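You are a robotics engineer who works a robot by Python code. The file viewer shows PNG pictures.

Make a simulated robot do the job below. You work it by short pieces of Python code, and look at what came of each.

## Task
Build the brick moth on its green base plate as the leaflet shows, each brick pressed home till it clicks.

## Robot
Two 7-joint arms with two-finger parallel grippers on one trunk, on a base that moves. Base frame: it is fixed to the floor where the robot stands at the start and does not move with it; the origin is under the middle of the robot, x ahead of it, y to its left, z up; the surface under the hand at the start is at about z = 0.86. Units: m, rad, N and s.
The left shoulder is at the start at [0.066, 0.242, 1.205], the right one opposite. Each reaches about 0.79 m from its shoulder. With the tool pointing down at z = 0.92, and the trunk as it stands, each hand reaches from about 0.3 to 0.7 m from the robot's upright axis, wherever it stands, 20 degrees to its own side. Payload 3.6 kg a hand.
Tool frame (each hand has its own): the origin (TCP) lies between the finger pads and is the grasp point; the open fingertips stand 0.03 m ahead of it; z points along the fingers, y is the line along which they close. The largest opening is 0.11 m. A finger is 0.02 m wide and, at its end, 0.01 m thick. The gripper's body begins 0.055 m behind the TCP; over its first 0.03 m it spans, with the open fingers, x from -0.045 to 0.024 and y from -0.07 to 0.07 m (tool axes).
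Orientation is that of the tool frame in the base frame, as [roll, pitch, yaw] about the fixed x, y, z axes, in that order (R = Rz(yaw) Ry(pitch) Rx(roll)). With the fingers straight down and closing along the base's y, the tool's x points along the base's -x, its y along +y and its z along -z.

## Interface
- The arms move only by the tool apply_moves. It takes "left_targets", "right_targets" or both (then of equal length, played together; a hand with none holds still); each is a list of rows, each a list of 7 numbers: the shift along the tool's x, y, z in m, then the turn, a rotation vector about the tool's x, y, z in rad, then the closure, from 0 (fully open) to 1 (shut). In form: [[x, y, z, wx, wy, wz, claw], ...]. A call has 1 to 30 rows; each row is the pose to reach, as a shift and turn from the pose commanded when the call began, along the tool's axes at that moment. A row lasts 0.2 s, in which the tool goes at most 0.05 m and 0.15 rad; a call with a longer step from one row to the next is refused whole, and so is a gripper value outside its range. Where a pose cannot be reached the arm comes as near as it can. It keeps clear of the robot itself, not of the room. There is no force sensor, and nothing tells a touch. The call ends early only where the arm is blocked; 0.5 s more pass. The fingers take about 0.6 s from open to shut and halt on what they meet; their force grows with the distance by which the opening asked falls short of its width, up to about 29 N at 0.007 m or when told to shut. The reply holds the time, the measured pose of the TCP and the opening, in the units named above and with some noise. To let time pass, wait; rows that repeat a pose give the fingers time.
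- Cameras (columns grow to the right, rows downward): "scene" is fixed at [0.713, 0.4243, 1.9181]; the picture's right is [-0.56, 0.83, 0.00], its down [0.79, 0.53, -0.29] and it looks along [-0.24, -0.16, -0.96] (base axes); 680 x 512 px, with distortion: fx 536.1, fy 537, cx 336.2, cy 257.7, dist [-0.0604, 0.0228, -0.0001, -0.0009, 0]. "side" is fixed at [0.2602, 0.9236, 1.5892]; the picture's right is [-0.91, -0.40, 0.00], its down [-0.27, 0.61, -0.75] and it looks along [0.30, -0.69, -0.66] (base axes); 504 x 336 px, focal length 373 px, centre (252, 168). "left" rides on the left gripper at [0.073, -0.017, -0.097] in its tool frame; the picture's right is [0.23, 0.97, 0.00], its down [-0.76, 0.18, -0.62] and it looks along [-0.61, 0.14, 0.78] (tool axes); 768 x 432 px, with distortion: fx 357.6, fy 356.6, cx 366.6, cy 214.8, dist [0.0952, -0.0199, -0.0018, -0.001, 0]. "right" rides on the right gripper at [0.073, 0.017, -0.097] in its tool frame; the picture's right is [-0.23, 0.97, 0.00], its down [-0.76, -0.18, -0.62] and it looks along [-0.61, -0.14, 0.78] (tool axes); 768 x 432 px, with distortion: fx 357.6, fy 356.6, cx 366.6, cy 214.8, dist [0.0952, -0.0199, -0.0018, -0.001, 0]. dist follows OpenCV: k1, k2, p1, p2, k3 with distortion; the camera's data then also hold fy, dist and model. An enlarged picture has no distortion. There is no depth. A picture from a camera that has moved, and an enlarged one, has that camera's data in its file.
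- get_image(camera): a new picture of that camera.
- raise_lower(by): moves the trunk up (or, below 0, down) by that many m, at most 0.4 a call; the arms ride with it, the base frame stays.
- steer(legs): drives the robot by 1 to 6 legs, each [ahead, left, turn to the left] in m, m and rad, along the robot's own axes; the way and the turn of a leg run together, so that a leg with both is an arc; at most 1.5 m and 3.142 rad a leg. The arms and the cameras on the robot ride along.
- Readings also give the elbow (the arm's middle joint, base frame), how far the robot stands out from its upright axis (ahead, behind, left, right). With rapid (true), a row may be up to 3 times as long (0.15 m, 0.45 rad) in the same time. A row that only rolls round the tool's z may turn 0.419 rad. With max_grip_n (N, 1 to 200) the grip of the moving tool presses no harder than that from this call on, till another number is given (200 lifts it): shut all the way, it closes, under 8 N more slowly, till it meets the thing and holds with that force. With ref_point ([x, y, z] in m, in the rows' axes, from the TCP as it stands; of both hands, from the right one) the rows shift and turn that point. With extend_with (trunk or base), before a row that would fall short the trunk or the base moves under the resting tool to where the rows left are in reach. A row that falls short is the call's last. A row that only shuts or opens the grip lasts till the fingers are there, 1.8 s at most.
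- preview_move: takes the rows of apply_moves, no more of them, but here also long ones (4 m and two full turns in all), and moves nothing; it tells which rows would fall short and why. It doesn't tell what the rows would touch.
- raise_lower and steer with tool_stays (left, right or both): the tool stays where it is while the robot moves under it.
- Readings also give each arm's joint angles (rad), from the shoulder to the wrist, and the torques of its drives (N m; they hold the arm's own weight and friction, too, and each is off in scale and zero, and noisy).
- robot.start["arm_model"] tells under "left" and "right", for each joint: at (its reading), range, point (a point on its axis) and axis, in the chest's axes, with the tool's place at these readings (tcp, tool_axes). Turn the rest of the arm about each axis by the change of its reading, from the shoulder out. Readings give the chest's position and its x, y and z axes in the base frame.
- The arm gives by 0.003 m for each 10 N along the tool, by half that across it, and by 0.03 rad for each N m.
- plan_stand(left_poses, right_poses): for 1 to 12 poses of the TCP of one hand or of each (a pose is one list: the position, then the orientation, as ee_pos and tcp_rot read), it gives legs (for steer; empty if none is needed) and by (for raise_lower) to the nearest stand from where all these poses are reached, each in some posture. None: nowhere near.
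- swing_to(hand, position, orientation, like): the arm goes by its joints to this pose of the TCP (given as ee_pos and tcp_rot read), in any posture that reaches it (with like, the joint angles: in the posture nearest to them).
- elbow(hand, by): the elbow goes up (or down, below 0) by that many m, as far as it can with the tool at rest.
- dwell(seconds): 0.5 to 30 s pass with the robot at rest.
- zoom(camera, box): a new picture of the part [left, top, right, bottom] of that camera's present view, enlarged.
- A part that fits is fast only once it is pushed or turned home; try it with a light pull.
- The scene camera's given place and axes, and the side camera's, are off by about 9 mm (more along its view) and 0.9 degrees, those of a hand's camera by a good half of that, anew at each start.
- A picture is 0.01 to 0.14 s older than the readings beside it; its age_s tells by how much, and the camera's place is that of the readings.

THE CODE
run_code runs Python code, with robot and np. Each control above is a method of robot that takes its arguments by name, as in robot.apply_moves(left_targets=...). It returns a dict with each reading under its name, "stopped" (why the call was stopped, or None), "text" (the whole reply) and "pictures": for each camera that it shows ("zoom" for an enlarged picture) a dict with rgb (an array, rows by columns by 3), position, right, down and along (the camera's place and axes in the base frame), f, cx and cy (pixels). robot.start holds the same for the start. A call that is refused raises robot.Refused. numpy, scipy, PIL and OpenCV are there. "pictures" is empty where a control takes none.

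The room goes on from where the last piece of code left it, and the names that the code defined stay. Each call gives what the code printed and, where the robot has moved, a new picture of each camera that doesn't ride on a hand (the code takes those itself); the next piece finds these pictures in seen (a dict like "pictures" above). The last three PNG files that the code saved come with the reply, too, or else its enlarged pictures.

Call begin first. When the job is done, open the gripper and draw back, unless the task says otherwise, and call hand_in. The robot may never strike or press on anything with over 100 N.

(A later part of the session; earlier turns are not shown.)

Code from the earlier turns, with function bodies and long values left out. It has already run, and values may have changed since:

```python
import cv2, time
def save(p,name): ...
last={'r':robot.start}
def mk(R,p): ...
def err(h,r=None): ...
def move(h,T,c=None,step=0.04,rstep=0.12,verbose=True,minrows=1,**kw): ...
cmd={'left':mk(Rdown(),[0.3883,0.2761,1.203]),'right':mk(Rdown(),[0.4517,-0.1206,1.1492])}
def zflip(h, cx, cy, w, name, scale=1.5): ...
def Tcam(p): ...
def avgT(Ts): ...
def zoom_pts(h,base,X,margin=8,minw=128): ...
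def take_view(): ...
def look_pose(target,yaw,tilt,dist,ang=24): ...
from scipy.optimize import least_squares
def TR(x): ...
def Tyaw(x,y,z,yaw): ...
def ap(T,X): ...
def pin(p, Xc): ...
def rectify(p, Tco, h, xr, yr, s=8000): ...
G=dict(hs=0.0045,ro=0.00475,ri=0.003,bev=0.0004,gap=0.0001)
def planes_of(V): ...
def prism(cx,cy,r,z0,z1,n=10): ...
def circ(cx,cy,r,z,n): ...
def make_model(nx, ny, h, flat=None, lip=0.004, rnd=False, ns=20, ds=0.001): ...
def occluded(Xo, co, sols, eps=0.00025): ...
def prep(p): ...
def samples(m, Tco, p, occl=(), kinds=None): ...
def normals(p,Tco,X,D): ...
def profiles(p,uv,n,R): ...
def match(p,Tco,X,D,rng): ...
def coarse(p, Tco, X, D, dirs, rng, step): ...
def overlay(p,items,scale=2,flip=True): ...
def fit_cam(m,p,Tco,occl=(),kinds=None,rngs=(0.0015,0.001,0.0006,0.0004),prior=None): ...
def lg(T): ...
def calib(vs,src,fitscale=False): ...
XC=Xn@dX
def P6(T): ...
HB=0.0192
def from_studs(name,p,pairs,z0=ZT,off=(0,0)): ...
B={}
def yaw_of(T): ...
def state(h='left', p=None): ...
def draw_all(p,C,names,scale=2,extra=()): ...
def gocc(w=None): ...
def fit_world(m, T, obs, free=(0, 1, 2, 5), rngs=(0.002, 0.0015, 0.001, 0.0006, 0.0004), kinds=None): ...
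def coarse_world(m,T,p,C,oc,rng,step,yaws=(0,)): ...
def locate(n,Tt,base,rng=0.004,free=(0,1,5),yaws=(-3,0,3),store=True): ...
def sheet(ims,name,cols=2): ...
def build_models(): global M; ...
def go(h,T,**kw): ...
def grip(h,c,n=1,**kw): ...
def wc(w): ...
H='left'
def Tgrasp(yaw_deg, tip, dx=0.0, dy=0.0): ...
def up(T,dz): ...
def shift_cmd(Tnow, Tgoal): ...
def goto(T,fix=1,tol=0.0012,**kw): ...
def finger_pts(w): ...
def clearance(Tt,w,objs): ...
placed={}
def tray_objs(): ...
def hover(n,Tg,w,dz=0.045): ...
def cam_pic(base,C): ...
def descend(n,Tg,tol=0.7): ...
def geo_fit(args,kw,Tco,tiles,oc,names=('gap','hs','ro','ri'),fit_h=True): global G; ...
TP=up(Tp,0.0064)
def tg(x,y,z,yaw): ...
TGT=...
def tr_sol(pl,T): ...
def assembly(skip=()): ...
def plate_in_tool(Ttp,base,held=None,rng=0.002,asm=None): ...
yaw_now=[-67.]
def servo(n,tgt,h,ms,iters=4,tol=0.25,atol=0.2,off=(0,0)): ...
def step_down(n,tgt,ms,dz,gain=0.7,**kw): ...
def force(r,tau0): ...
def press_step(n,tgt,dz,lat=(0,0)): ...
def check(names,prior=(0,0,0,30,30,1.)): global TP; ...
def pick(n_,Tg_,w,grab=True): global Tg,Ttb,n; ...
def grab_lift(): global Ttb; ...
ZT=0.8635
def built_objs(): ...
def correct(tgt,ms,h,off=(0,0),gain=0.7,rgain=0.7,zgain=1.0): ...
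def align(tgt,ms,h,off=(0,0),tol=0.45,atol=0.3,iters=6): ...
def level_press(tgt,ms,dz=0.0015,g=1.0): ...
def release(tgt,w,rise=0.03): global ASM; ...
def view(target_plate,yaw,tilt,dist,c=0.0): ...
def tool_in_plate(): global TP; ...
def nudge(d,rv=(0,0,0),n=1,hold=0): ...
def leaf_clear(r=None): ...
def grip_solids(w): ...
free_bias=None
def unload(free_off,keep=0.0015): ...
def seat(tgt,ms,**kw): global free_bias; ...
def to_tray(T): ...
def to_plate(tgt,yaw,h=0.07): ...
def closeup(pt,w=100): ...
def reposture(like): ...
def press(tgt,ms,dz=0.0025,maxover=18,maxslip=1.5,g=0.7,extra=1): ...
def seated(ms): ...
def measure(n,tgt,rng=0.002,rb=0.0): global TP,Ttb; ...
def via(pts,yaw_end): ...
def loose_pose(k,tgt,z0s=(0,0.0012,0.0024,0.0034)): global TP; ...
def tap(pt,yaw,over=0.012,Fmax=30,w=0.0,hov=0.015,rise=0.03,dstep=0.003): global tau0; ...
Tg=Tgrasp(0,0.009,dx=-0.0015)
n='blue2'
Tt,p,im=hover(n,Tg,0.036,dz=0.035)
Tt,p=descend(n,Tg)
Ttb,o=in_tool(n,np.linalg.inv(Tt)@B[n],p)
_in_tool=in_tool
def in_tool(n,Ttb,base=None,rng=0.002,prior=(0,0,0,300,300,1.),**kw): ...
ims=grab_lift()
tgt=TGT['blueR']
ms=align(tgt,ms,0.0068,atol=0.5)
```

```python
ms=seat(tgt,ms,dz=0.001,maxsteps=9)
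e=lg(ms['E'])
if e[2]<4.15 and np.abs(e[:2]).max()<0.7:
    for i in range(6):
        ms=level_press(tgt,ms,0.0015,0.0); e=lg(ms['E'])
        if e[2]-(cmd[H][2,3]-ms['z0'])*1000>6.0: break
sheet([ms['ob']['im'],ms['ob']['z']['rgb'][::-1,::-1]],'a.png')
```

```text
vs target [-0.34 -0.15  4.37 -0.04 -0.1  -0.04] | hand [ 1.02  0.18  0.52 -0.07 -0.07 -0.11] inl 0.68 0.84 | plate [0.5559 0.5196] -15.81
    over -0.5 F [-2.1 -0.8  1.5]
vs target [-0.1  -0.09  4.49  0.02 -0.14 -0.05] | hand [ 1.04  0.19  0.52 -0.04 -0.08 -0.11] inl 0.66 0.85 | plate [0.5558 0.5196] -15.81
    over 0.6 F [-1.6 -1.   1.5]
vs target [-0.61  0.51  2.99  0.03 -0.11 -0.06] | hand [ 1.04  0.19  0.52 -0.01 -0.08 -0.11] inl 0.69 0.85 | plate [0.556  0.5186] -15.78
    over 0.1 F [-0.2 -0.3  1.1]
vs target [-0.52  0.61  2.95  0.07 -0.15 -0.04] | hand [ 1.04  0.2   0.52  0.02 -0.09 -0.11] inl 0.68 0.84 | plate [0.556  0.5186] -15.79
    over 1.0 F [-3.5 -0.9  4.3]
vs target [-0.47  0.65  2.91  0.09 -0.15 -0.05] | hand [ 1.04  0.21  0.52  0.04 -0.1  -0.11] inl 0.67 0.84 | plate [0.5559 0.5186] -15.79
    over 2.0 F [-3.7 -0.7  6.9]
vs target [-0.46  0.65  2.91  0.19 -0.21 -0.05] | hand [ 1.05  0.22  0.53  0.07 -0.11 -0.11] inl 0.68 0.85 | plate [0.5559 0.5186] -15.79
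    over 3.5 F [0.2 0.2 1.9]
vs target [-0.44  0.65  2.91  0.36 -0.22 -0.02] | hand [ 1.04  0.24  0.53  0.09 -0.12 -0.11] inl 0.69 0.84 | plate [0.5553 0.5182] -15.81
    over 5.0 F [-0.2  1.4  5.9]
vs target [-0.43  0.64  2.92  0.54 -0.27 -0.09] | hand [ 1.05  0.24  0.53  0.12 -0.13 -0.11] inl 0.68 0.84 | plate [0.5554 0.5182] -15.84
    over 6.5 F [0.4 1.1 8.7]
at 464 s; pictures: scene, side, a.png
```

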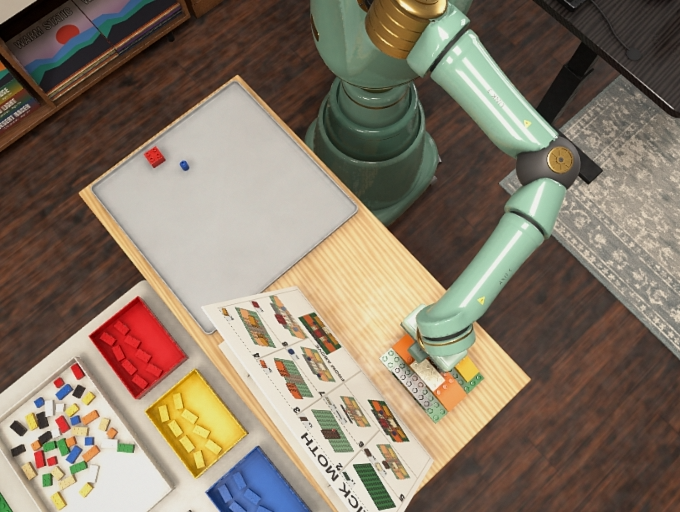

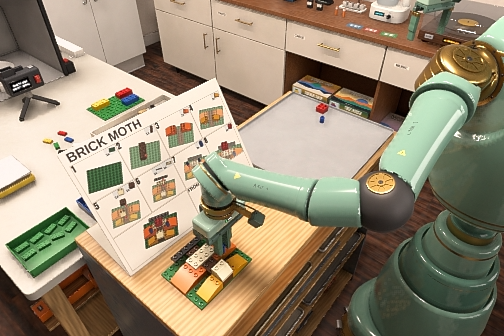

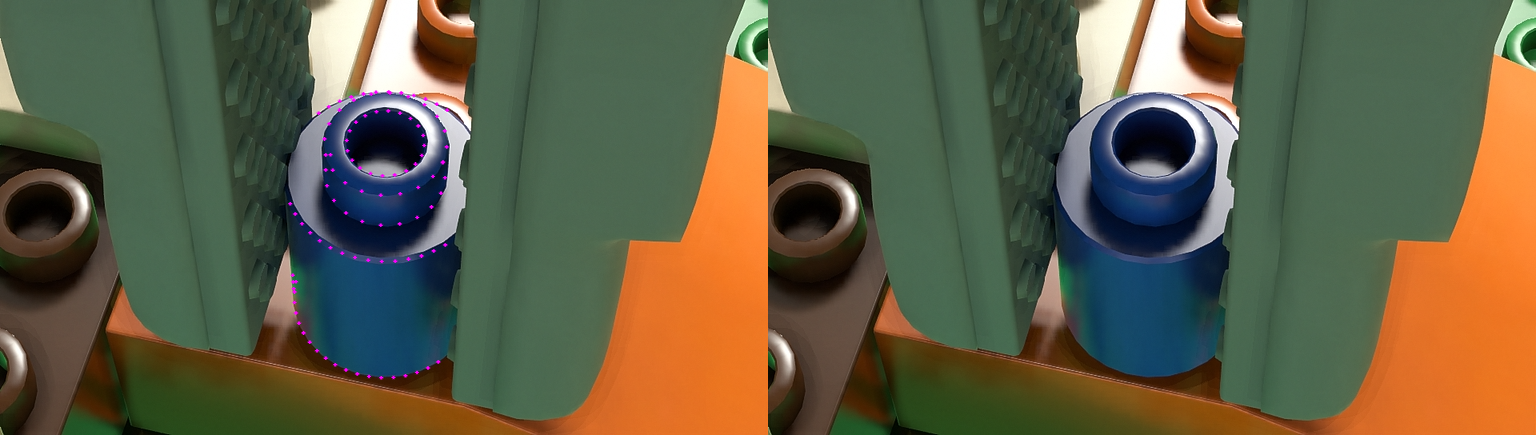

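```python
z0=ms['z0']
C=free_bias.copy(); C[2,3]=z0+0.0052; move(H,C,verbose=False,minrows=3)
ms=measure(n,tgt,0.002)
ms=align(tgt,ms,0.0046,tol=0.25,atol=0.5,iters=7)
ms=seat(tgt,ms,dz=0.0007,maxsteps=8)
```

```text
vs target [ 0.54 -0.35  6.25  0.38 -0.22 -0.05] | hand [ 1.06  0.25  0.53  0.14 -0.14 -0.11] inl 0.66 0.84 | plate [0.5559 0.5189] -15.76
vs target [-0.64 -0.15  4.59  0.02  0.14 -0.08] | hand [ 1.05  0.25  0.53  0.16 -0.14 -0.11] inl 0.67 0.85 | plate [0.5555 0.5187] -15.76
vs target [ 0.5   0.54  4.75  0.03  0.15 -0.08] | hand [ 1.04  0.26  0.53  0.18 -0.15 -0.11] inl 0.67 0.84 | plate [0.5557 0.5179] -15.79
vs target [ 0.12  0.35  5.14  0.05  0.14 -0.07] | hand [ 1.05  0.26  0.53  0.2  -0.16 -0.11] inl 0.69 0.84 | plate [0.5558 0.5179] -15.79
vs target [-0.96  0.28  4.06  0.04  0.16 -0.07] | hand [ 1.06  0.26  0.53  0.21 -0.17 -0.11] inl 0.68 0.85 | plate [0.5564 0.5188] -15.85
vs target [ 0.17 -0.1   4.96  0.14 -0.58 -0.07] | hand [ 1.06  0.27  0.53  0.23 -0.17 -0.11] inl 0.68 0.84 | plate [0.5562 0.5188] -15.78
vs target [ 0.95 -0.06  3.68  0.02  0.21 -0.04] | hand [ 1.04  0.27  0.53  0.24 -0.18 -0.11] inl 0.72 0.84 | plate [0.5551 0.5189] -15.75
vs target [-0.24 -0.05  4.33  0.08  0.18 -0.05] | hand [ 1.06  0.27  0.53  0.25 -0.19 -0.11] inl 0.70 0.84 | plate [0.5557 0.5185] -15.74
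vs target [-0.85 -0.78  2.94  0.1   0.18 -0.05] | hand [ 1.06  0.27  0.53  0.27 -0.19 -0.11] inl 0.74 0.85 | plate [0.5558 0.518 ] -15.78
    over -0.7 F [-0.9  0.3  1.3]
vs target [ 0.12  0.82  2.91  0.08  0.15 -0.08] | hand [ 1.05  0.28  0.53  0.28 -0.2  -0.11] inl 0.71 0.84 | plate [0.5552 0.5188] -15.81
    over -0.0 F [-1.4  1.3  1.5]
vs target [ 0.28  0.17  2.72  0.15  0.1  -0.04] | hand [ 1.06  0.29  0.54  0.29 -0.21 -0.11] inl 0.72 0.84 | plate [0.5557 0.5184] -15.8
    over 0.5 F [ 1.5  0.7 -0.1]
vs target [ 0.39  0.21  2.62  0.17 -0.04  0.05] | hand [ 1.06  0.29  0.54  0.3  -0.22 -0.11] inl 0.73 0.84 | plate [0.5553 0.518 ] -15.88
    over 1.1 F [1.1 0.4 4.6]
vs target [ 0.82  0.35  1.76  0.26 -0.06  0.27] | hand [ 1.07  0.29  0.54  0.31 -0.22 -0.11] inl 0.73 0.84 | plate [0.5543 0.5178] -16.07
    over 0.9 F [2.  1.3 0.5]
vs target [ 0.74  0.33  1.62  0.26 -0.17  0.3 ] | hand [ 1.06  0.29  0.54  0.32 -0.22 -0.11] inl 0.74 0.84 | plate [0.5534 0.5177] -16.09
    over 1.5 F [1.4 0.6 3.9]
vs target [ 0.79  0.35  0.78  0.26 -0.07  0.31] | hand [ 1.05  0.29  0.54  0.33 -0.23 -0.11] inl 0.75 0.85 | plate [0.5548 0.5186] -16.08
    over 1.4 F [-2.7  0.4  6.2]
at 472 s; pictures: scene, side, 2050_zoom.png, 2051_zoom.png, 2052_zoom.png
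```

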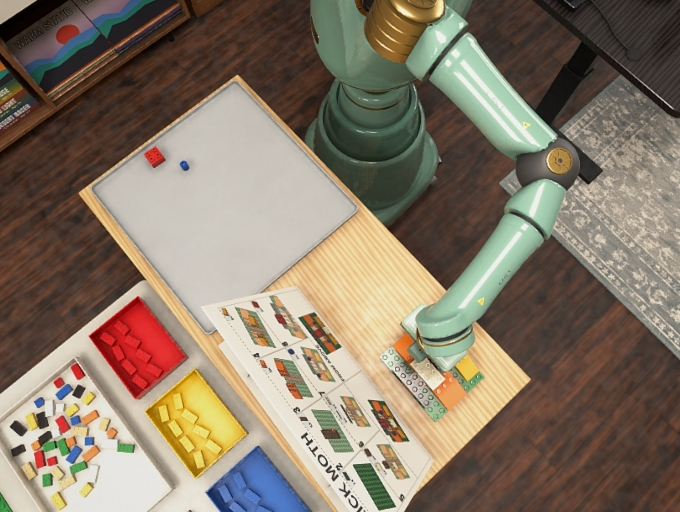

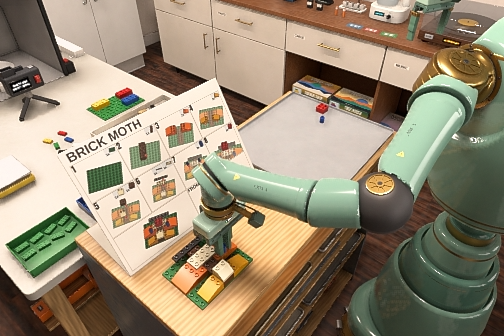

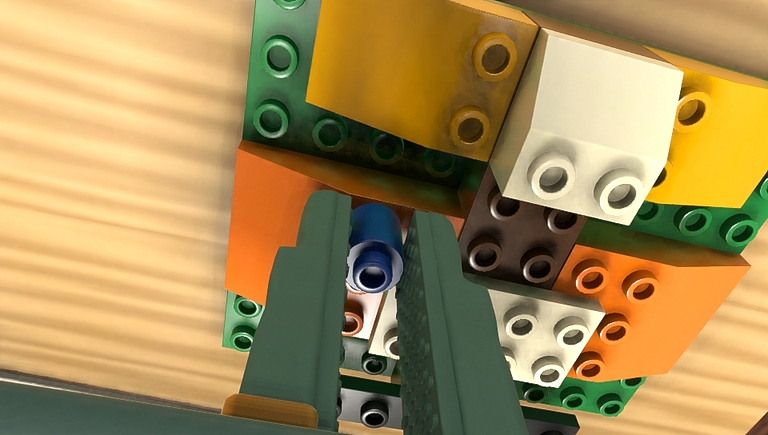

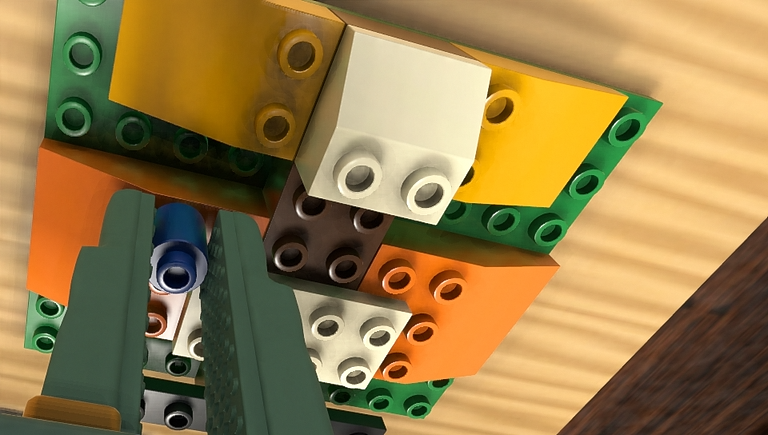

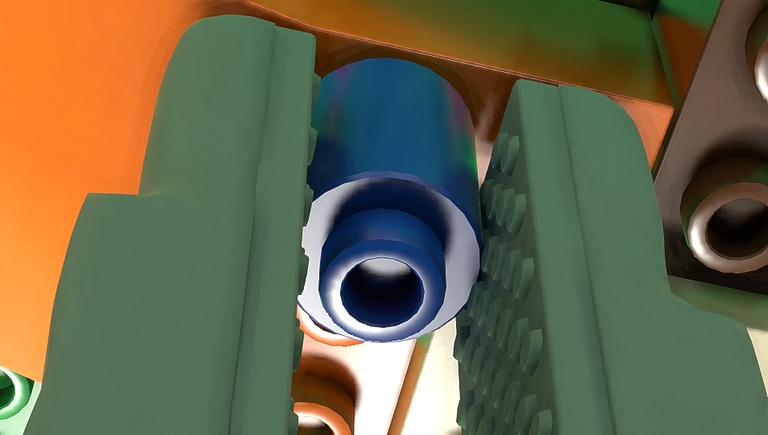

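```python
def in_tool(n,Ttb,base=None,rng=0.002,prior=(0,0,0,300,300,1.),**kw):
    if M[n]['rnd']: prior=(0,0,100,120,120,1000)
    return _in_tool(n,Ttb,base,rng,prior,**kw)
Tv_=Ttb.copy(); Ttb=Ttb@tg(-0.8,-0.3,1.6,0)
for i in range(3): Ttb,o=in_tool(n,Ttb,rng=0); print(lg(Tg@Ttb).round(2),o['inl'])
z0=ms['z0']; ms=measure(n,tgt,0.001); ms['z0']=z0-0.0016
for i in range(6):
    ms=level_press(tgt,ms,0.0015,0.0); e=lg(ms['E'])
    if e[2]-(cmd[H][2,3]-ms['z0'])*1000>5.5: break
sheet([ms['ob']['im'],ms['ob']['z']['rgb'][::-1,::-1]],'a.png')
```

```text
[ 0.88  0.25  0.83  0.34 -0.24 -0.11] 0.7549019607843137
[ 0.98  0.27  0.68  0.35 -0.25 -0.11] 0.7549019607843137
[ 0.93  0.26  0.78  0.36 -0.26 -0.11] 0.7352941176470589
vs target [ 0.71  0.33  0.97  0.3  -0.1   0.31] | hand [ 0.96  0.27  0.73  0.37 -0.26 -0.11] inl 0.75 0.84 | plate [0.5548 0.5186] -16.08
vs target [ 0.67  0.35  0.28  0.23 -0.16  0.25] | hand [ 0.95  0.27  0.73  0.38 -0.27 -0.11] inl 0.77 0.84 | plate [0.5541 0.5187] -16.18
    over 0.7 F [ 0.3 -0.4  3.1]
vs target [ 0.18  0.15 -0.32  0.37 -0.17  0.29] | hand [ 0.44  0.14  1.49  0.37 -0.26 -0.11] inl 0.79 0.84 | plate [0.5535 0.5171] -16.18
    over 1.6 F [0.4 0.9 4.6]
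vs target [ 0.19  0.15 -0.37  0.26 -0.18  0.26] | hand [ 0.46  0.13  1.46  0.37 -0.25 -0.11] inl 0.81 0.84 | plate [0.5544 0.5168] -16.18
    over 3.1 F [-0.5 -0.2  6.8]
vs target [ 0.16  0.14 -0.35  0.3  -0.18  0.25] | hand [ 0.44  0.12  1.5   0.37 -0.24 -0.11] inl 0.80 0.84 | plate [0.5544 0.5167] -16.17
    over 4.6 F [-0.7 -0.   9.1]
vs target [ 0.14  0.14 -0.34  0.31 -0.18  0.25] | hand [ 0.42  0.12  1.53  0.37 -0.23 -0.11] inl 0.79 0.84 | plate [0.5544 0.5168] -16.17
    over 6.1 F [1.1 1.  9.6]
at 475 s; pictures: scene, side, a.png
```

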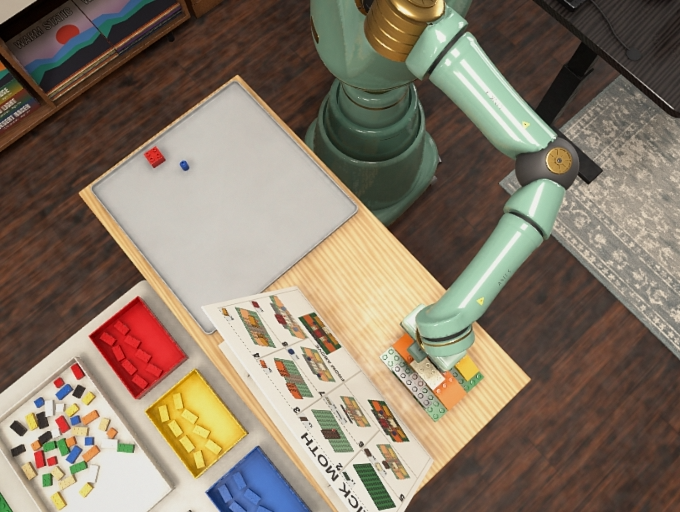

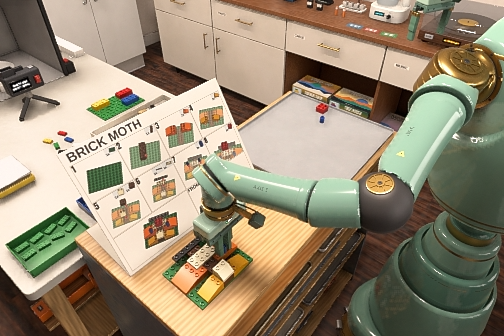

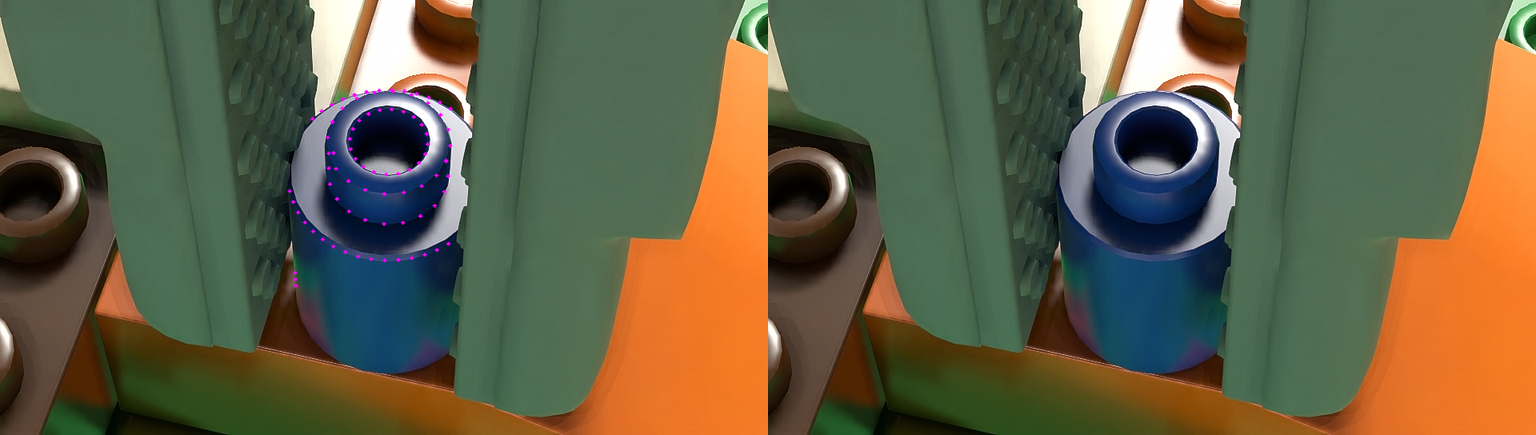

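```python
def round_model(rb,rt,zt,ro,ri,zs):
    m=make_model(1,1,HB,rnd=True,ns=32); X=m['X'].copy(); k=m['kind']; rad=np.linalg.norm(X[:,:2],axis=1,keepdims=True); u=X[:,:2]/rad
    for kk,r_,z_ in((4,rb,0.0001),(0,rt,zt),(1,ro,zs),(2,ri,zs),(3,ro,HB)):
        X[k==kk,:2]=u[k==kk]*r_; X[k==kk,2]=z_
    m['X']=X; m['sol'][0]=prism(0,0,0.0073,0.0003,HB-0.0004,16); return m
Ttrue=np.linalg.inv(ms['Tt'])@TP@tgt; print('true in hand',lg(Tg@Ttrue).round(2))
z=ms['ob']['z']; Tco=np.linalg.inv(XC)@Ttrue
prm=np.array([0.00776,0.00776,HB,G['ro'],G['ri'],HB+G['hs']-G['bev']])
for rg in(0.0005,0.0004,0.0003):
    m=round_model(*prm); vis=~occluded(m['X'],np.linalg.inv(Tco)[:3,3],m['sol'])&~occluded(ap(Ttrue,m['X']),XC[:3,3],grip_solids(0.0146))
    q,nn,w,ppm=match(z,Tco,m['X'][vis],m['D'][vis],rg)
    def f(x):
        r=((pin(z,ap(Tco,round_model(*x)['X'][vis]))-q)*nn).sum(1)/ppm*1000; return w*r/np.sqrt(1+np.abs(r)/0.1)
    prm=least_squares(f,prm,x_scale=1e-3,diff_step=1e-4).x; print(prm*1000,np.median(np.abs(f(prm))))
mr=round_model(*prm); M['blue1']=mr; M['blue2']=mr
for d0 in(-1.5,0,1.5):
    T_=Ttrue@tg(-0.55*d0,-0.12*d0,0.83*d0,0)
    for i in range(2): T_,o=in_tool(n,T_,rng=0)
    print(d0,lg(np.linalg.inv(Ttrue)@T_).round(2),round(o['inl'],2))
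release(tgt,0.024,0.04)
go(H,mk(cmd[H][:3,:3],ap(TP,[-0.02,-0.04,0.10])),c=wc(0.08),verbose=False); grip(H,wc(0.08),1)
im=loose_pose(n,tgt,z0s=(0,0.001,0.002)); save(cv2.resize(im,None,fx=1.6,fy=1.6,interpolation=cv2.INTER_CUBIC),'a.png')
```

```text
true in hand [ 0.27 -0.02  1.87  0.05 -0.05 -0.36]
[ 7.7091  7.5093 19.2793  4.7093  3.11   23.449 ] 0.03936957738191267
[ 7.6901  7.4787 19.2714  4.7124  3.1096 23.4528] 0.03390196979992052
[ 7.6576  7.4861 19.2846  4.7174  3.1084 23.4625] 0.03159814137411598
-1.5 [ 0.06  0.07 -0.11  0.02  0.    0.  ] 0.9
0 [ 0.09  0.08 -0.16  0.03  0.    0.  ] 0.9
1.5 [ 0.11  0.09 -0.21  0.03  0.    0.  ] 0.9
unloaded F [-0.7  0.9  1.8]
width 0.0244 None
width 0.0797 None
blue2 height only 0.31 inl 0.93 | free [-0.25  0.04  0.77 -0.    0.    0.  ] inl 0.91
at 479 s; pictures: scene, side, a.png
```

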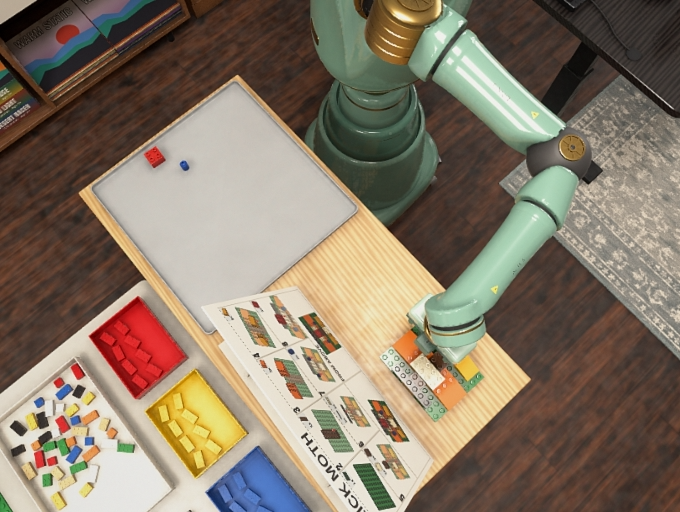

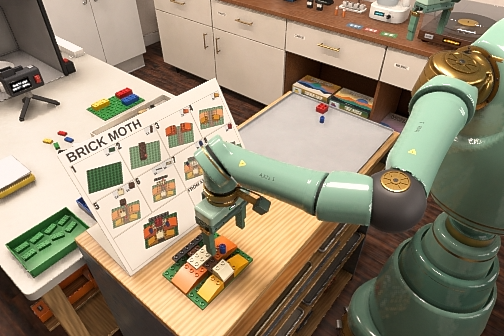

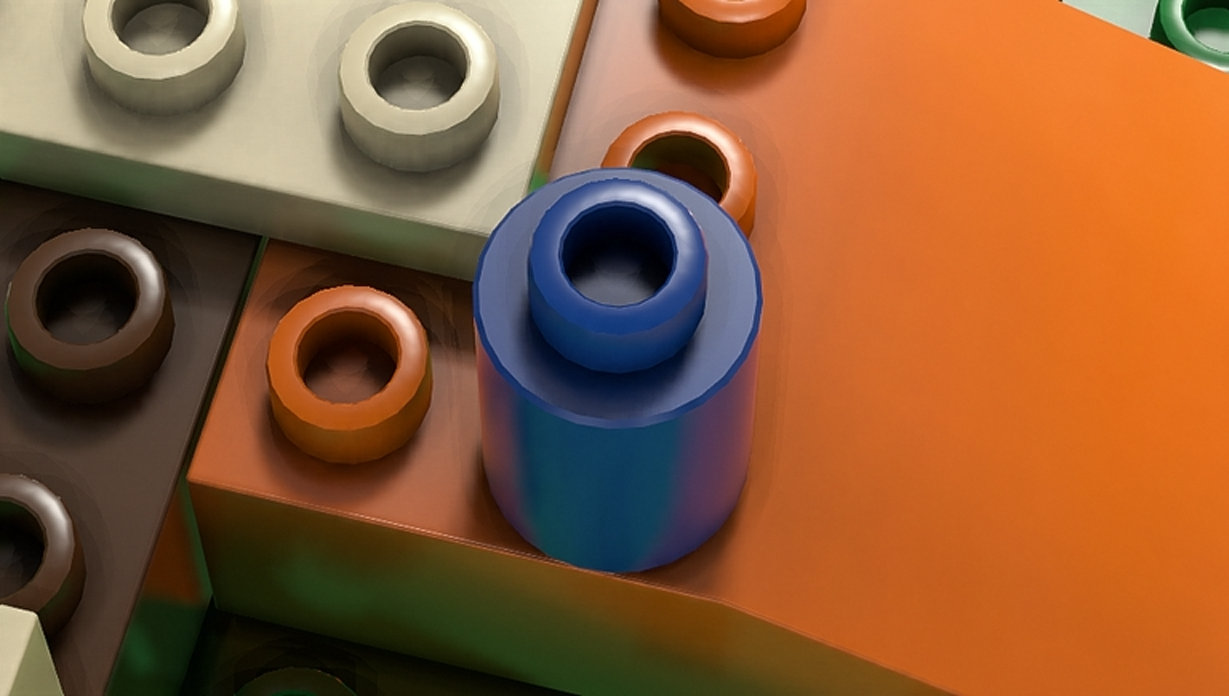

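```python
B['blue1']=Tyaw(0.4835,-0.137,ZT,np.radians(-60)); Tg=Tgrasp(0,0.0095,dx=-0.0015)
go(H,mk(cmd[H][:3,:3],[0.51,0.48,1.01]),verbose=False); yaw_now[0]=-16
to_tray(B['blue1']@Tg)
ims=pick('blue1',Tg,0.036)
assert last['r']['left_gripper_width']>0.012
tgt=TGT['blueL']
print('finger clearance at home',clearance(TP@tgt@np.linalg.inv(Ttb),0.024,built_objs()))
to_plate(tgt,-16,h=0.06)
ms=measure(n,tgt,0.005)
ms=align(tgt,ms,0.016,tol=0.8,atol=0.5,iters=3)
ms=align(tgt,ms,0.0068,atol=0.5)
sheet(ms['op']['ims']+ims[1:]+[ms['ob']['im']],'a.png')
```

```text
joints [1.613, 0.707, -1.576, 1.726, 2.094, -1.852, 1.278] elbow [0.5028, 0.1499, 1.2072] w 0.0797
clear {'blue1': np.float64(10.7)}
at [ 0.4826 -0.1352  0.9469] err [-0.11  0.51 -1.08  0.01  0.    0.  ]
blue1 [ 0.4831 -0.1365  0.8635] -60.0 inl 0.79 193 moved [-0.6 -0.1  0.   0.   0.   0. ]
at [ 0.4814 -0.1341  0.9079] err [-0.95  1.15  0.92 -0.08 -0.04  0.11]
blue1 [ 0.4832 -0.1373  0.8635] -60.0 inl 0.85 192 moved [ 0.8 -0.3  0.   0.   0.   0. ]
 tool vs wanted [ 2.22  0.07 -4.92  0.01 -0.09 -0.11]
at [ 0.4841 -0.1353  0.9031] err [1.61 0.7  0.08 0.04 0.   0.04]
blue1 [ 0.4842 -0.1366  0.8635] -60.0 inl 0.86 192 moved [-0.2  1.2  0.   0.   0.   0. ]
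 tool vs wanted [-0.38  0.49 -0.08 -0.02  0.04 -0.04]
before [-0.92 -0.63  0.93 -0.01 -0.03 -0.04] 0.82
width 0.0144 None
lifted [-0.38  0.01  0.97  0.02 -0.03 -0.04] 0.89 0.0144
lifted [-0.35  0.02  0.91  0.05 -0.02 -0.04] 0.9 0.0144
finger clearance at home {'brown6': np.float64(4.8), 'or1': np.float64(4.5), 'y1': np.float64(12.9), 'white_s': np.float64(12.9), 'white_p': np.float64(2.2)}
joints [1.955, 2.115, -1.754, 1.215, 2.039, -1.908, 0.159] elbow [0.2783, 0.4816, 1.1834] w 0.0144
vs target [ 0.61 -0.67 61.51 -0.06  0.17 -0.3 ] | hand [-0.12  0.11  0.52  0.08  0.01 -0.04] inl 0.87 0.80 | plate [0.5533 0.518 ] -16.03
vs target [-0.14 -0.08 15.59  0.02  0.09 -0.28] | hand [-0.27  0.08  0.82  0.11  0.01 -0.04] inl 0.92 0.81 | plate [0.5548 0.5179] -16.1
vs target [-0.32  0.51  7.5   0.01  0.07 -0.3 ] | hand [-0.36  0.07  0.94  0.14  0.03 -0.04] inl 0.93 0.81 | plate [0.5542 0.5184] -16.02
vs target [-0.81 -0.08  6.84  0.05  0.15 -0.28] | hand [-0.37  0.08  0.94  0.16  0.05 -0.04] inl 0.93 0.81 | plate [0.5542 0.5177] -16.07
vs target [ 0.21  0.03  6.78  0.06  0.17 -0.3 ] | hand [-0.38  0.08  0.95  0.18  0.06 -0.04] inl 0.93 0.80 | plate [0.553  0.5179] -16.1
at 501 s; pictures: scene, side, a.png
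```

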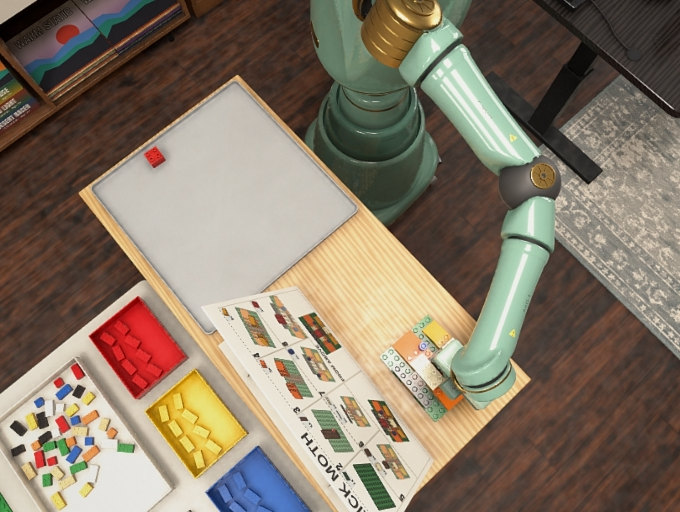

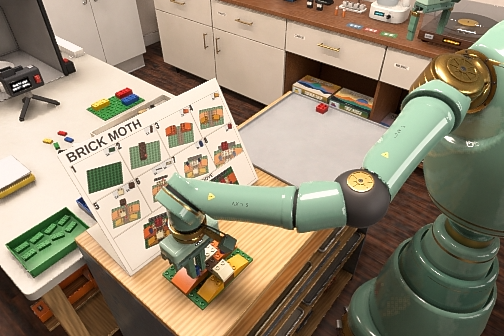

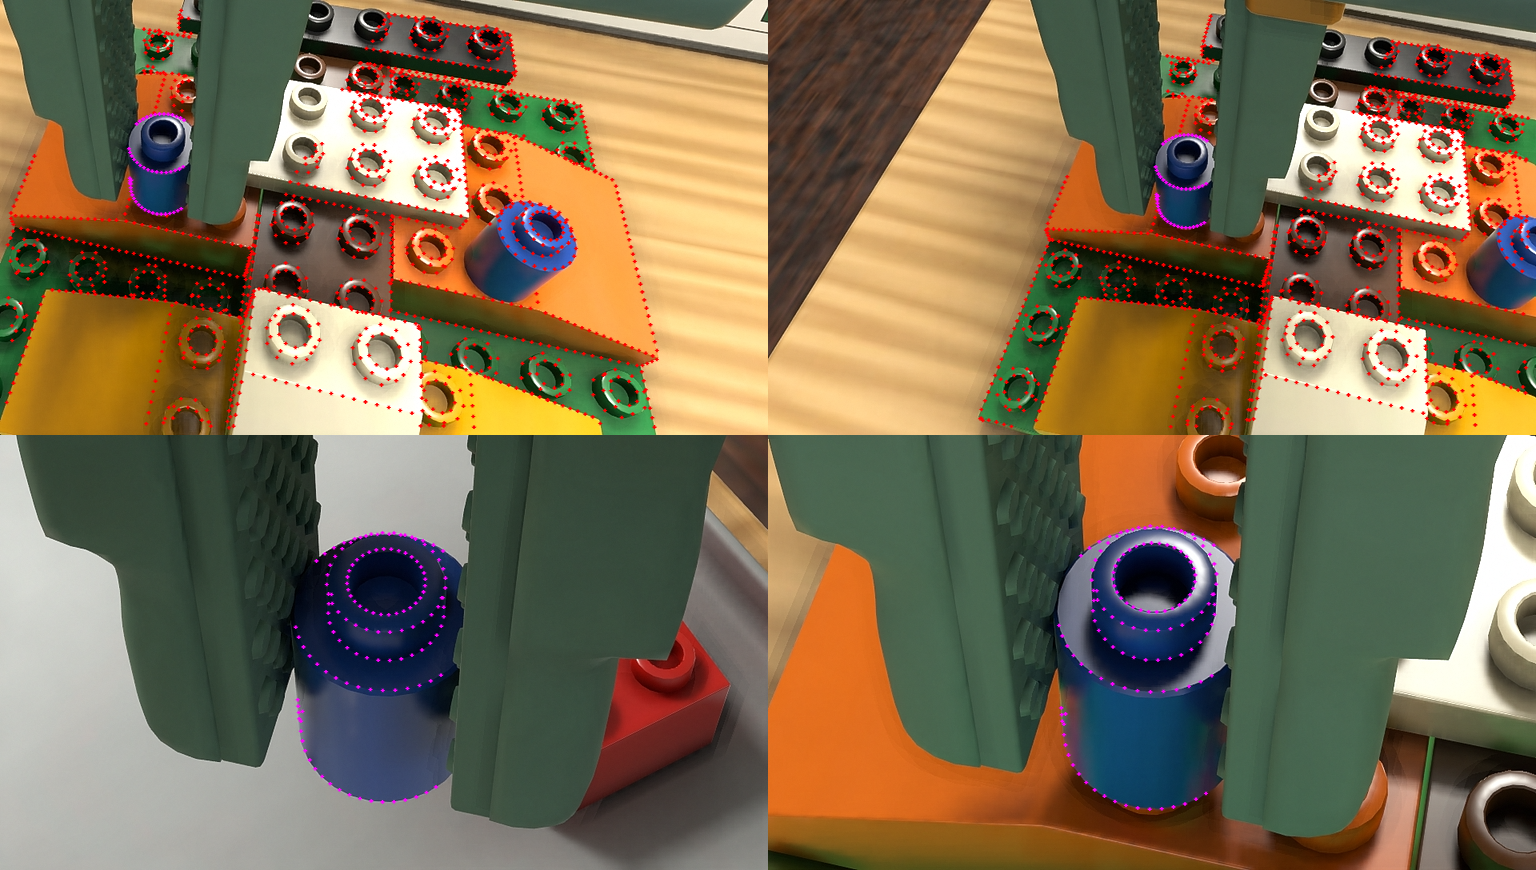

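```python
ms=seat(tgt,ms,dz=0.0009,maxsteps=10)
e=lg(ms['E'])
if e[2]<3.9 and np.abs(e[:2]).max()<0.5:
    for i in range(8):
        ms=level_press(tgt,ms,0.0015,0.0); e=lg(ms['E'])
        if e[2]-(cmd[H][2,3]-ms['z0'])*1000>6.0: break
sheet([ms['ob']['im'],ms['ob']['z']['rgb'][::-1,::-1]],'a.png')
```

```text
vs target [ 0.61  0.09  6.24  0.07  0.17 -0.3 ] | hand [-0.36  0.09  0.91  0.19  0.08 -0.04] inl 0.93 0.81 | plate [0.553 0.518] -16.1
    over 0.4 F [-0.2 -0.6 -0.4]
vs target [ 0.82  0.2   4.6   0.09  0.22 -0.3 ] | hand [-0.39  0.09  0.95  0.2   0.1  -0.04] inl 0.93 0.81 | plate [0.5543 0.5175] -16.06
    over -0.4 F [ 0.8  0.6 -0.8]
vs target [ 0.03  0.16  4.09  0.13  0.19 -0.31] | hand [-0.34  0.11  0.84  0.21  0.12 -0.04] inl 0.94 0.81 | plate [0.5541 0.5174] -16.1
    over 0.0 F [ 3.8  1.2 -2.9]
vs target [ 0.15  0.22  3.46  0.12  0.25 -0.28] | hand [-0.3   0.12  0.77  0.23  0.13 -0.04] inl 0.93 0.81 | plate [0.554  0.5172] -16.11
    over 0.3 F [ 0.3 -0.  -1.1]
vs target [ 0.15  0.19  2.82  0.15  0.26 -0.26] | hand [-0.32  0.12  0.8   0.24  0.14 -0.04] inl 0.93 0.82 | plate [0.5536 0.5178] -16.11
    over 0.5 F [-0.3  0.3  1.2]
vs target [ 0.14  0.21  2.8   0.16  0.28 -0.29] | hand [-0.32  0.13  0.79  0.25  0.15 -0.04] inl 0.93 0.82 | plate [0.5536 0.5178] -16.11
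    over 1.4 F [ 1.7 -0.5  2. ]
vs target [ 0.16  0.21  1.52  0.17  0.26 -0.26] | hand [-0.31  0.13  0.77  0.26  0.17 -0.04] inl 0.90 0.81 | plate [0.5538 0.5186] -16.14
    over 1.0 F [0.4 0.3 1.3]
vs target [ 0.12  0.19  0.41  0.14  0.17 -0.28] | hand [-0.33  0.12  0.82  0.26  0.17 -0.04] inl 0.93 0.81 | plate [0.5545 0.5176] -16.15
    over 0.8 F [1.1 0.1 1.1]
vs target [ 0.1   0.18 -0.25  0.26  0.11 -0.31] | hand [-0.3   0.14  0.76  0.27  0.17 -0.04] inl 0.93 0.82 | plate [0.5538 0.5177] -16.16
    over 1.7 F [4.4 1.2 1.7]
vs target [ 0.1   0.18 -0.24  0.19  0.13 -0.28] | hand [-0.3   0.14  0.77  0.27  0.17 -0.04] inl 0.93 0.82 | plate [0.5538 0.5177] -16.18
    over 3.2 F [1.4 0.1 6.7]
vs target [ 0.12  0.19 -0.26  0.22  0.13 -0.27] | hand [-0.3   0.14  0.76  0.28  0.18 -0.04] inl 0.92 0.82 | plate [0.5538 0.5176] -16.18
    over 4.7 F [ 1.1 -0.   8.6]
vs target [ 0.13  0.21 -0.29  0.29  0.11 -0.27] | hand [-0.3   0.15  0.78  0.28  0.18 -0.04] inl 0.93 0.81 | plate [0.5538 0.5177] -16.18
    over 6.1 F [ 3.   1.3 10. ]
at 507 s; pictures: scene, side, a.png
```

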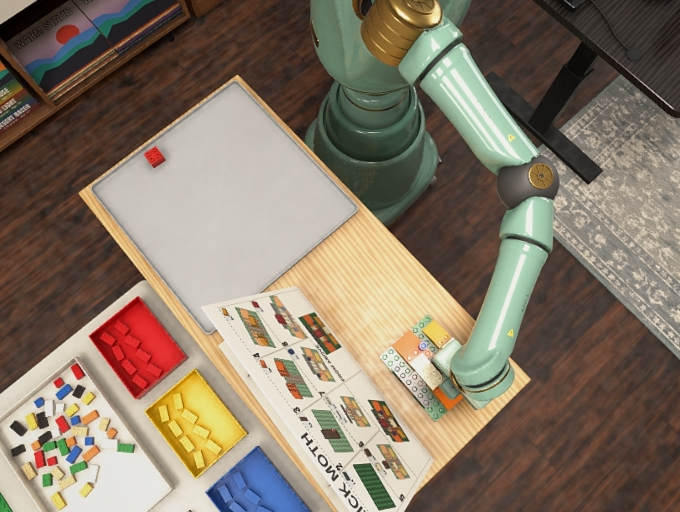

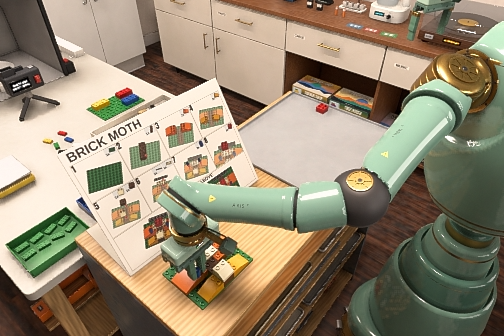

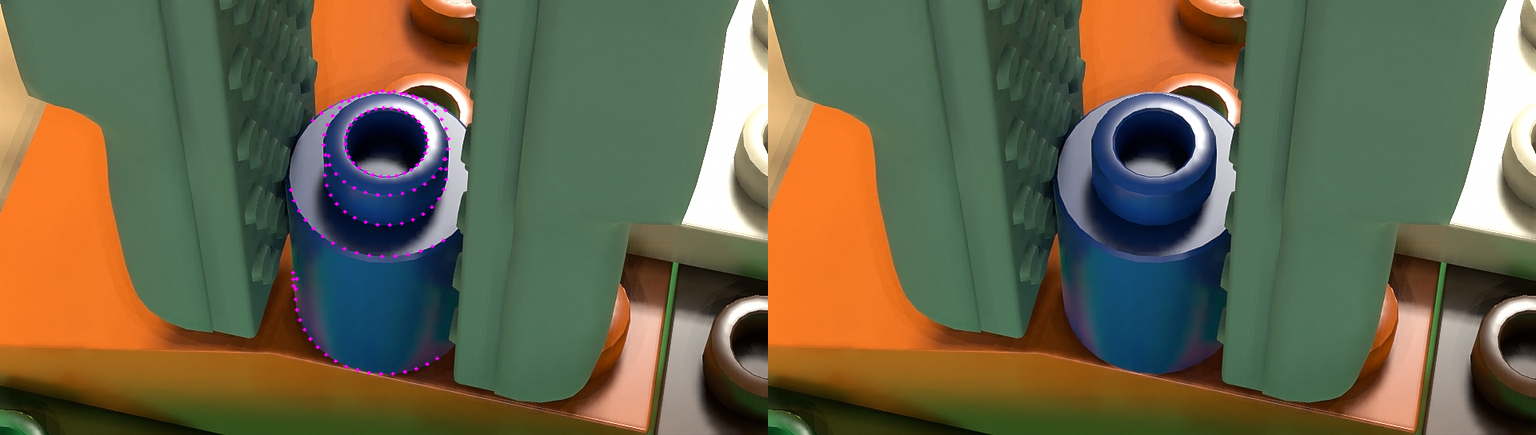

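```python
release(tgt,0.024,0.045)
go(H,mk(cmd[H][:3,:3],[0.53,0.53,1.01]),verbose=False); yaw_now[0]=-16
B['red']=B['red']@Tyaw(0,0,0,-np.pi/2); Tg=Tgrasp(0,0.008); to_tray(B['red']@Tg)
ims=pick('red',Tg,0.052)
assert last['r']['left_gripper_width']>0.028
tgt=TGT['red']
print('finger clearance at home',clearance(TP@tgt@np.linalg.inv(Ttb),0.042,built_objs()))
to_plate(tgt,-16,h=0.055)
ms=measure(n,tgt,0.005)
ms=align(tgt,ms,0.018,tol=0.8,atol=0.4,iters=3)
sheet(ms['op']['ims']+ims[1:]+[ms['ob']['im']],'a.png')
```

```text
unloaded F [ 2.2 -0.   4.6]
width 0.0242 None
joints [1.604, 0.49, -1.511, 1.389, 2.114, -1.915, 0.333] elbow [0.4881, 0.0844, 1.1919] w 0.0242
clear {'red': np.float64(10.2)}
at [ 0.5027 -0.2055  0.9465] err [-0.62 -0.81  0.05 -0.07 -0.3  -0.03]
red [ 0.5034 -0.2046  0.8635] -108.84 inl 0.89 455 moved [-0.   0.   0.   0.   0.  -0.2]
at [ 0.5025 -0.2027  0.9034] err [-0.89  1.94 -2.15  0.16  0.42  0.04]
red [ 0.5024 -0.2032  0.8635] -108.94 inl 0.87 453 moved [-1.1 -1.3  0.   0.   0.  -0.1]
 tool vs wanted [ 0.48 -0.12 -1.85  0.45  0.02 -0.14]
at [ 0.5025 -0.2028  0.9015] err [ 0.08  0.36 -0.    0.04 -0.28  0.3 ]
red [ 0.5027 -0.2033  0.8635] -108.78 inl 0.9 454 moved [0.  0.3 0.  0.  0.  0.2]
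 tool vs wanted [ 0.4  -0.37  0.   -0.26  0.13 -0.14]
before [ 0.37  0.17  0.2  -0.27 -0.14 -0.16] 0.94
width 0.0306 None
lifted [ 0.73 -0.   -0.3  -0.25 -0.21 -0.15] 0.88 0.0306
lifted [ 0.74 -0.01 -0.27 -0.24 -0.26 -0.16] 0.89 0.0306
finger clearance at home {'brown6': np.float64(10.5), 'or1': np.float64(10.6), 'or2': np.float64(10.4), 'brown2': np.float64(14.5), 'white_p': np.float64(4.0), 'blue2': np.float64(8.0), 'blue1': np.float64(7.9)}
joints [1.841, 2.101, -1.709, 1.365, 2.098, -1.871, 0.304] elbow [0.2819, 0.4793, 1.1832] w 0.0306
vs target [ 0.87 -0.53 54.82 -0.24 -0.29  0.05] | hand [ 0.5  -0.08  0.15 -0.23 -0.31 -0.06] inl 0.85 0.86 | plate [0.5539 0.5177] -16.17
vs target [-0.86  1.07 19.28 -0.17 -0.35 -0.03] | hand [ 0.55 -0.05  0.1  -0.21 -0.36 -0.11] inl 0.86 0.82 | plate [0.5535 0.5179] -16.14
vs target [-0.51 -0.25 18.02  0.16 -0.04 -0.01] | hand [ 0.6  -0.03  0.06 -0.19 -0.41 -0.09] inl 0.87 0.83 | plate [0.5534 0.518 ] -16.19
at 532 s; pictures: scene, side, a.png
```

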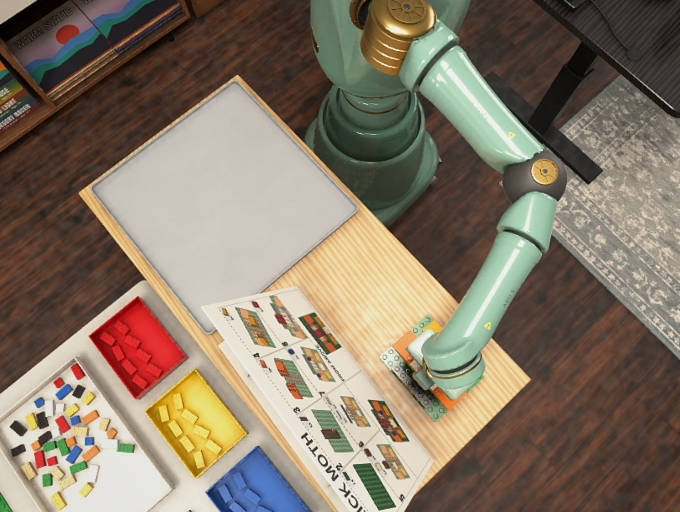

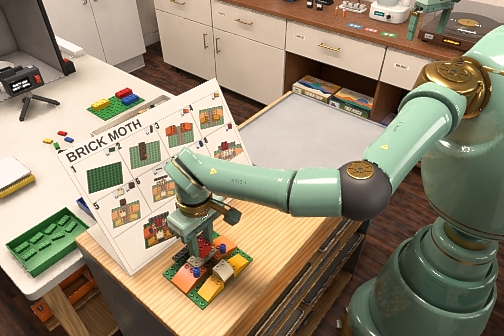

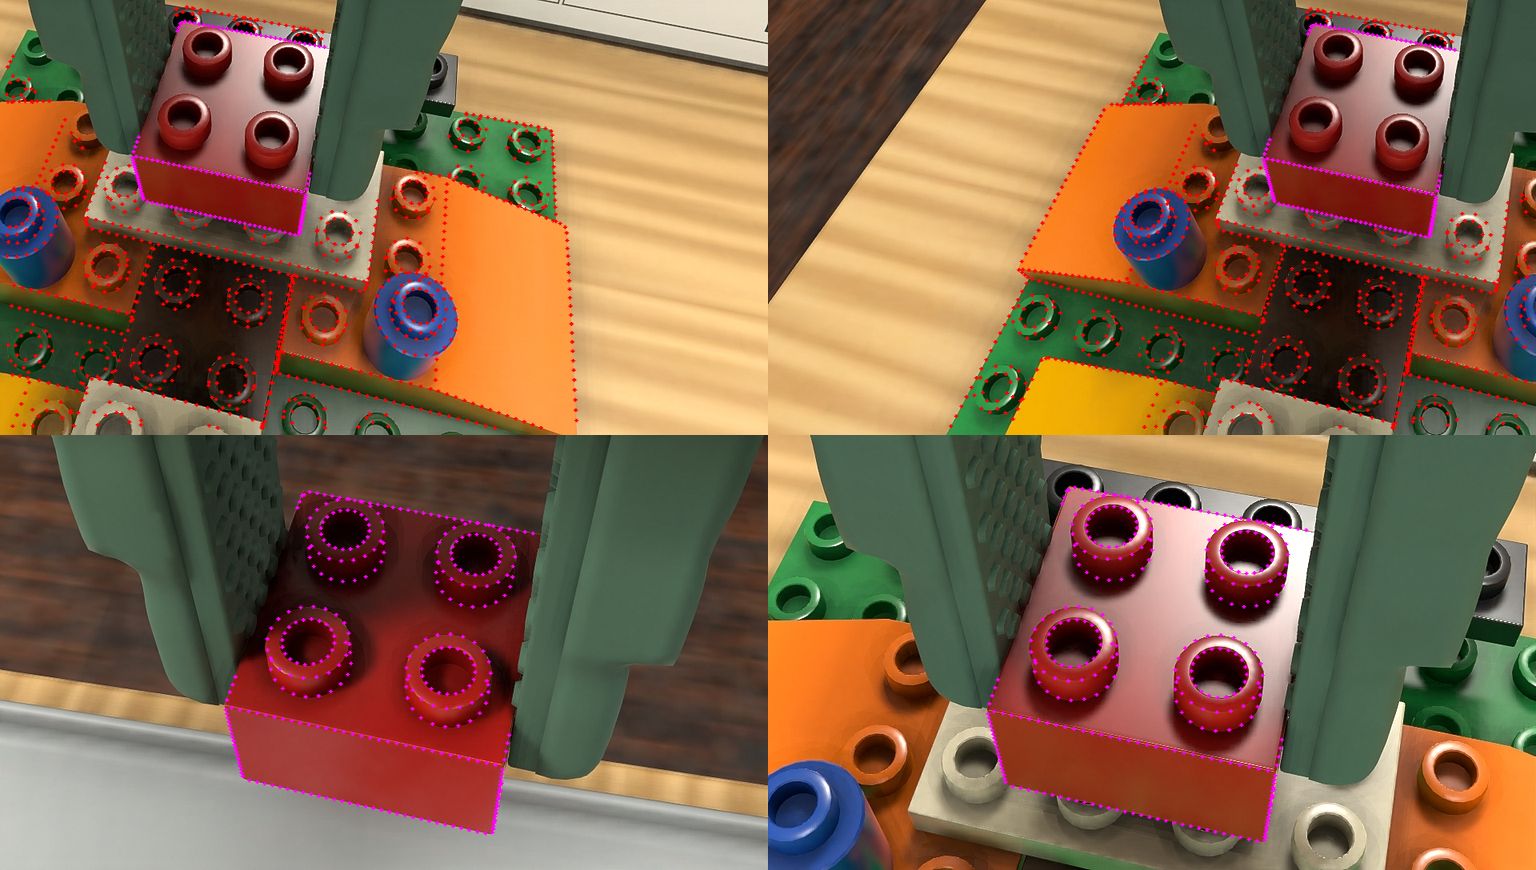

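```python
ms=align(tgt,ms,0.0068)
ms=seat(tgt,ms,dz=0.001,maxsteps=9)
if seated(ms): ms=press(tgt,ms,dz=0.002,maxover=13,extra=3)
save(ms['ob']['z']['rgb'][::-1,::-1],'a.png')
```

```text
vs target [ 0.65  0.83  7.33  0.15 -0.05  0.12] | hand [ 0.49 -0.09  0.26 -0.21 -0.44  0.04] inl 0.86 0.83 | plate [0.5537 0.5176] -16.17
vs target [ 0.29  0.02  6.86  0.15 -0.11  0.12] | hand [ 0.5  -0.1   0.25 -0.22 -0.46  0.06] inl 0.88 0.82 | plate [0.5541 0.5174] -16.13
vs target [ 0.21  0.06  6.81  0.11 -0.12  0.12] | hand [ 0.51 -0.11  0.24 -0.24 -0.48  0.04] inl 0.87 0.82 | plate [0.5541 0.5175] -16.14
    over 0.9 F [-1.1 -0.1 -0.9]
vs target [ 0.73 -0.08  5.55  0.1  -0.18  0.15] | hand [ 0.39 -0.12  0.51 -0.25 -0.57  0.17] inl 0.82 0.81 | plate [0.553  0.5183] -16.07
    over 0.7 F [-0.1 -0.2 -0.4]
vs target [ 0.6  -0.42  4.7   0.09 -0.32  0.18] | hand [ 0.47 -0.12  0.45 -0.27 -0.65  0.17] inl 0.84 0.81 | plate [0.5524 0.5175] -16.09
    over 0.8 F [ 3.3 -0.3 -3.5]
vs target [ 0.09  0.    3.46  0.06 -0.36  0.13] | hand [ 0.54 -0.1   0.37 -0.28 -0.71  0.17] inl 0.84 0.82 | plate [0.5531 0.5167] -16.04
    over 0.6 F [ 2.2 -0.1 -2.4]
vs target [ 0.1   0.02  3.42  0.07 -0.43  0.12] | hand [ 0.54 -0.11  0.4  -0.29 -0.76  0.15] inl 0.84 0.81 | plate [0.5531 0.5167] -16.05
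    over 1.6 F [-0.6 -0.5  1.6]
vs target [ 0.14  0.01  3.18  0.09 -0.45  0.05] | hand [ 0.58 -0.1   0.35 -0.3  -0.81  0.08] inl 0.85 0.81 | plate [0.5531 0.5167] -16.05
    over 2.3 F [-0.5 -0.4  3.8]
vs target [ 0.13 -0.02  2.7  -0.09 -0.23  0.01] | hand [ 0.57 -0.11  0.41 -0.31 -0.86  0.06] inl 0.86 0.82 | plate [0.5528 0.5176] -16.01
    over 3.8 F [2.3 2.  3.1]
vs target [ 0.23  0.04 -0.1  -0.13 -0.29 -0.22] | hand [ 0.67 -0.07  0.28 -0.31 -0.93 -0.12] inl 0.87 0.83 | plate [0.553  0.5174] -16.01
    over 3.0 F [ 1.  -0.5  5.7]
vs target [ 0.21 -0.   -0.03 -0.06 -0.11 -0.14] | hand [ 0.65 -0.09  0.35 -0.31 -0.98 -0.05] inl 0.87 0.83 | plate [0.5528 0.5179] -15.96
    over 5.1 F [ 0.2 -0.1  9. ]
vs target [ 0.26  0.03 -0.1  -0.04 -0.11 -0.2 ] | hand [ 0.7  -0.06  0.28 -0.3  -1.03 -0.11] inl 0.89 0.83 | plate [0.5528 0.5179] -16.02
    over 7.0 F [2.6 2.1 9.4]
vs target [ 0.27  0.03 -0.1  -0.03 -0.15 -0.2 ] | hand [ 0.71 -0.05  0.29 -0.3  -1.06 -0.12] inl 0.90 0.83 | plate [0.5528 0.5179] -16.02
    over 9.0 F [ 2.3  3.1 12.8]
at 541 s; pictures: scene, side, a.png
```

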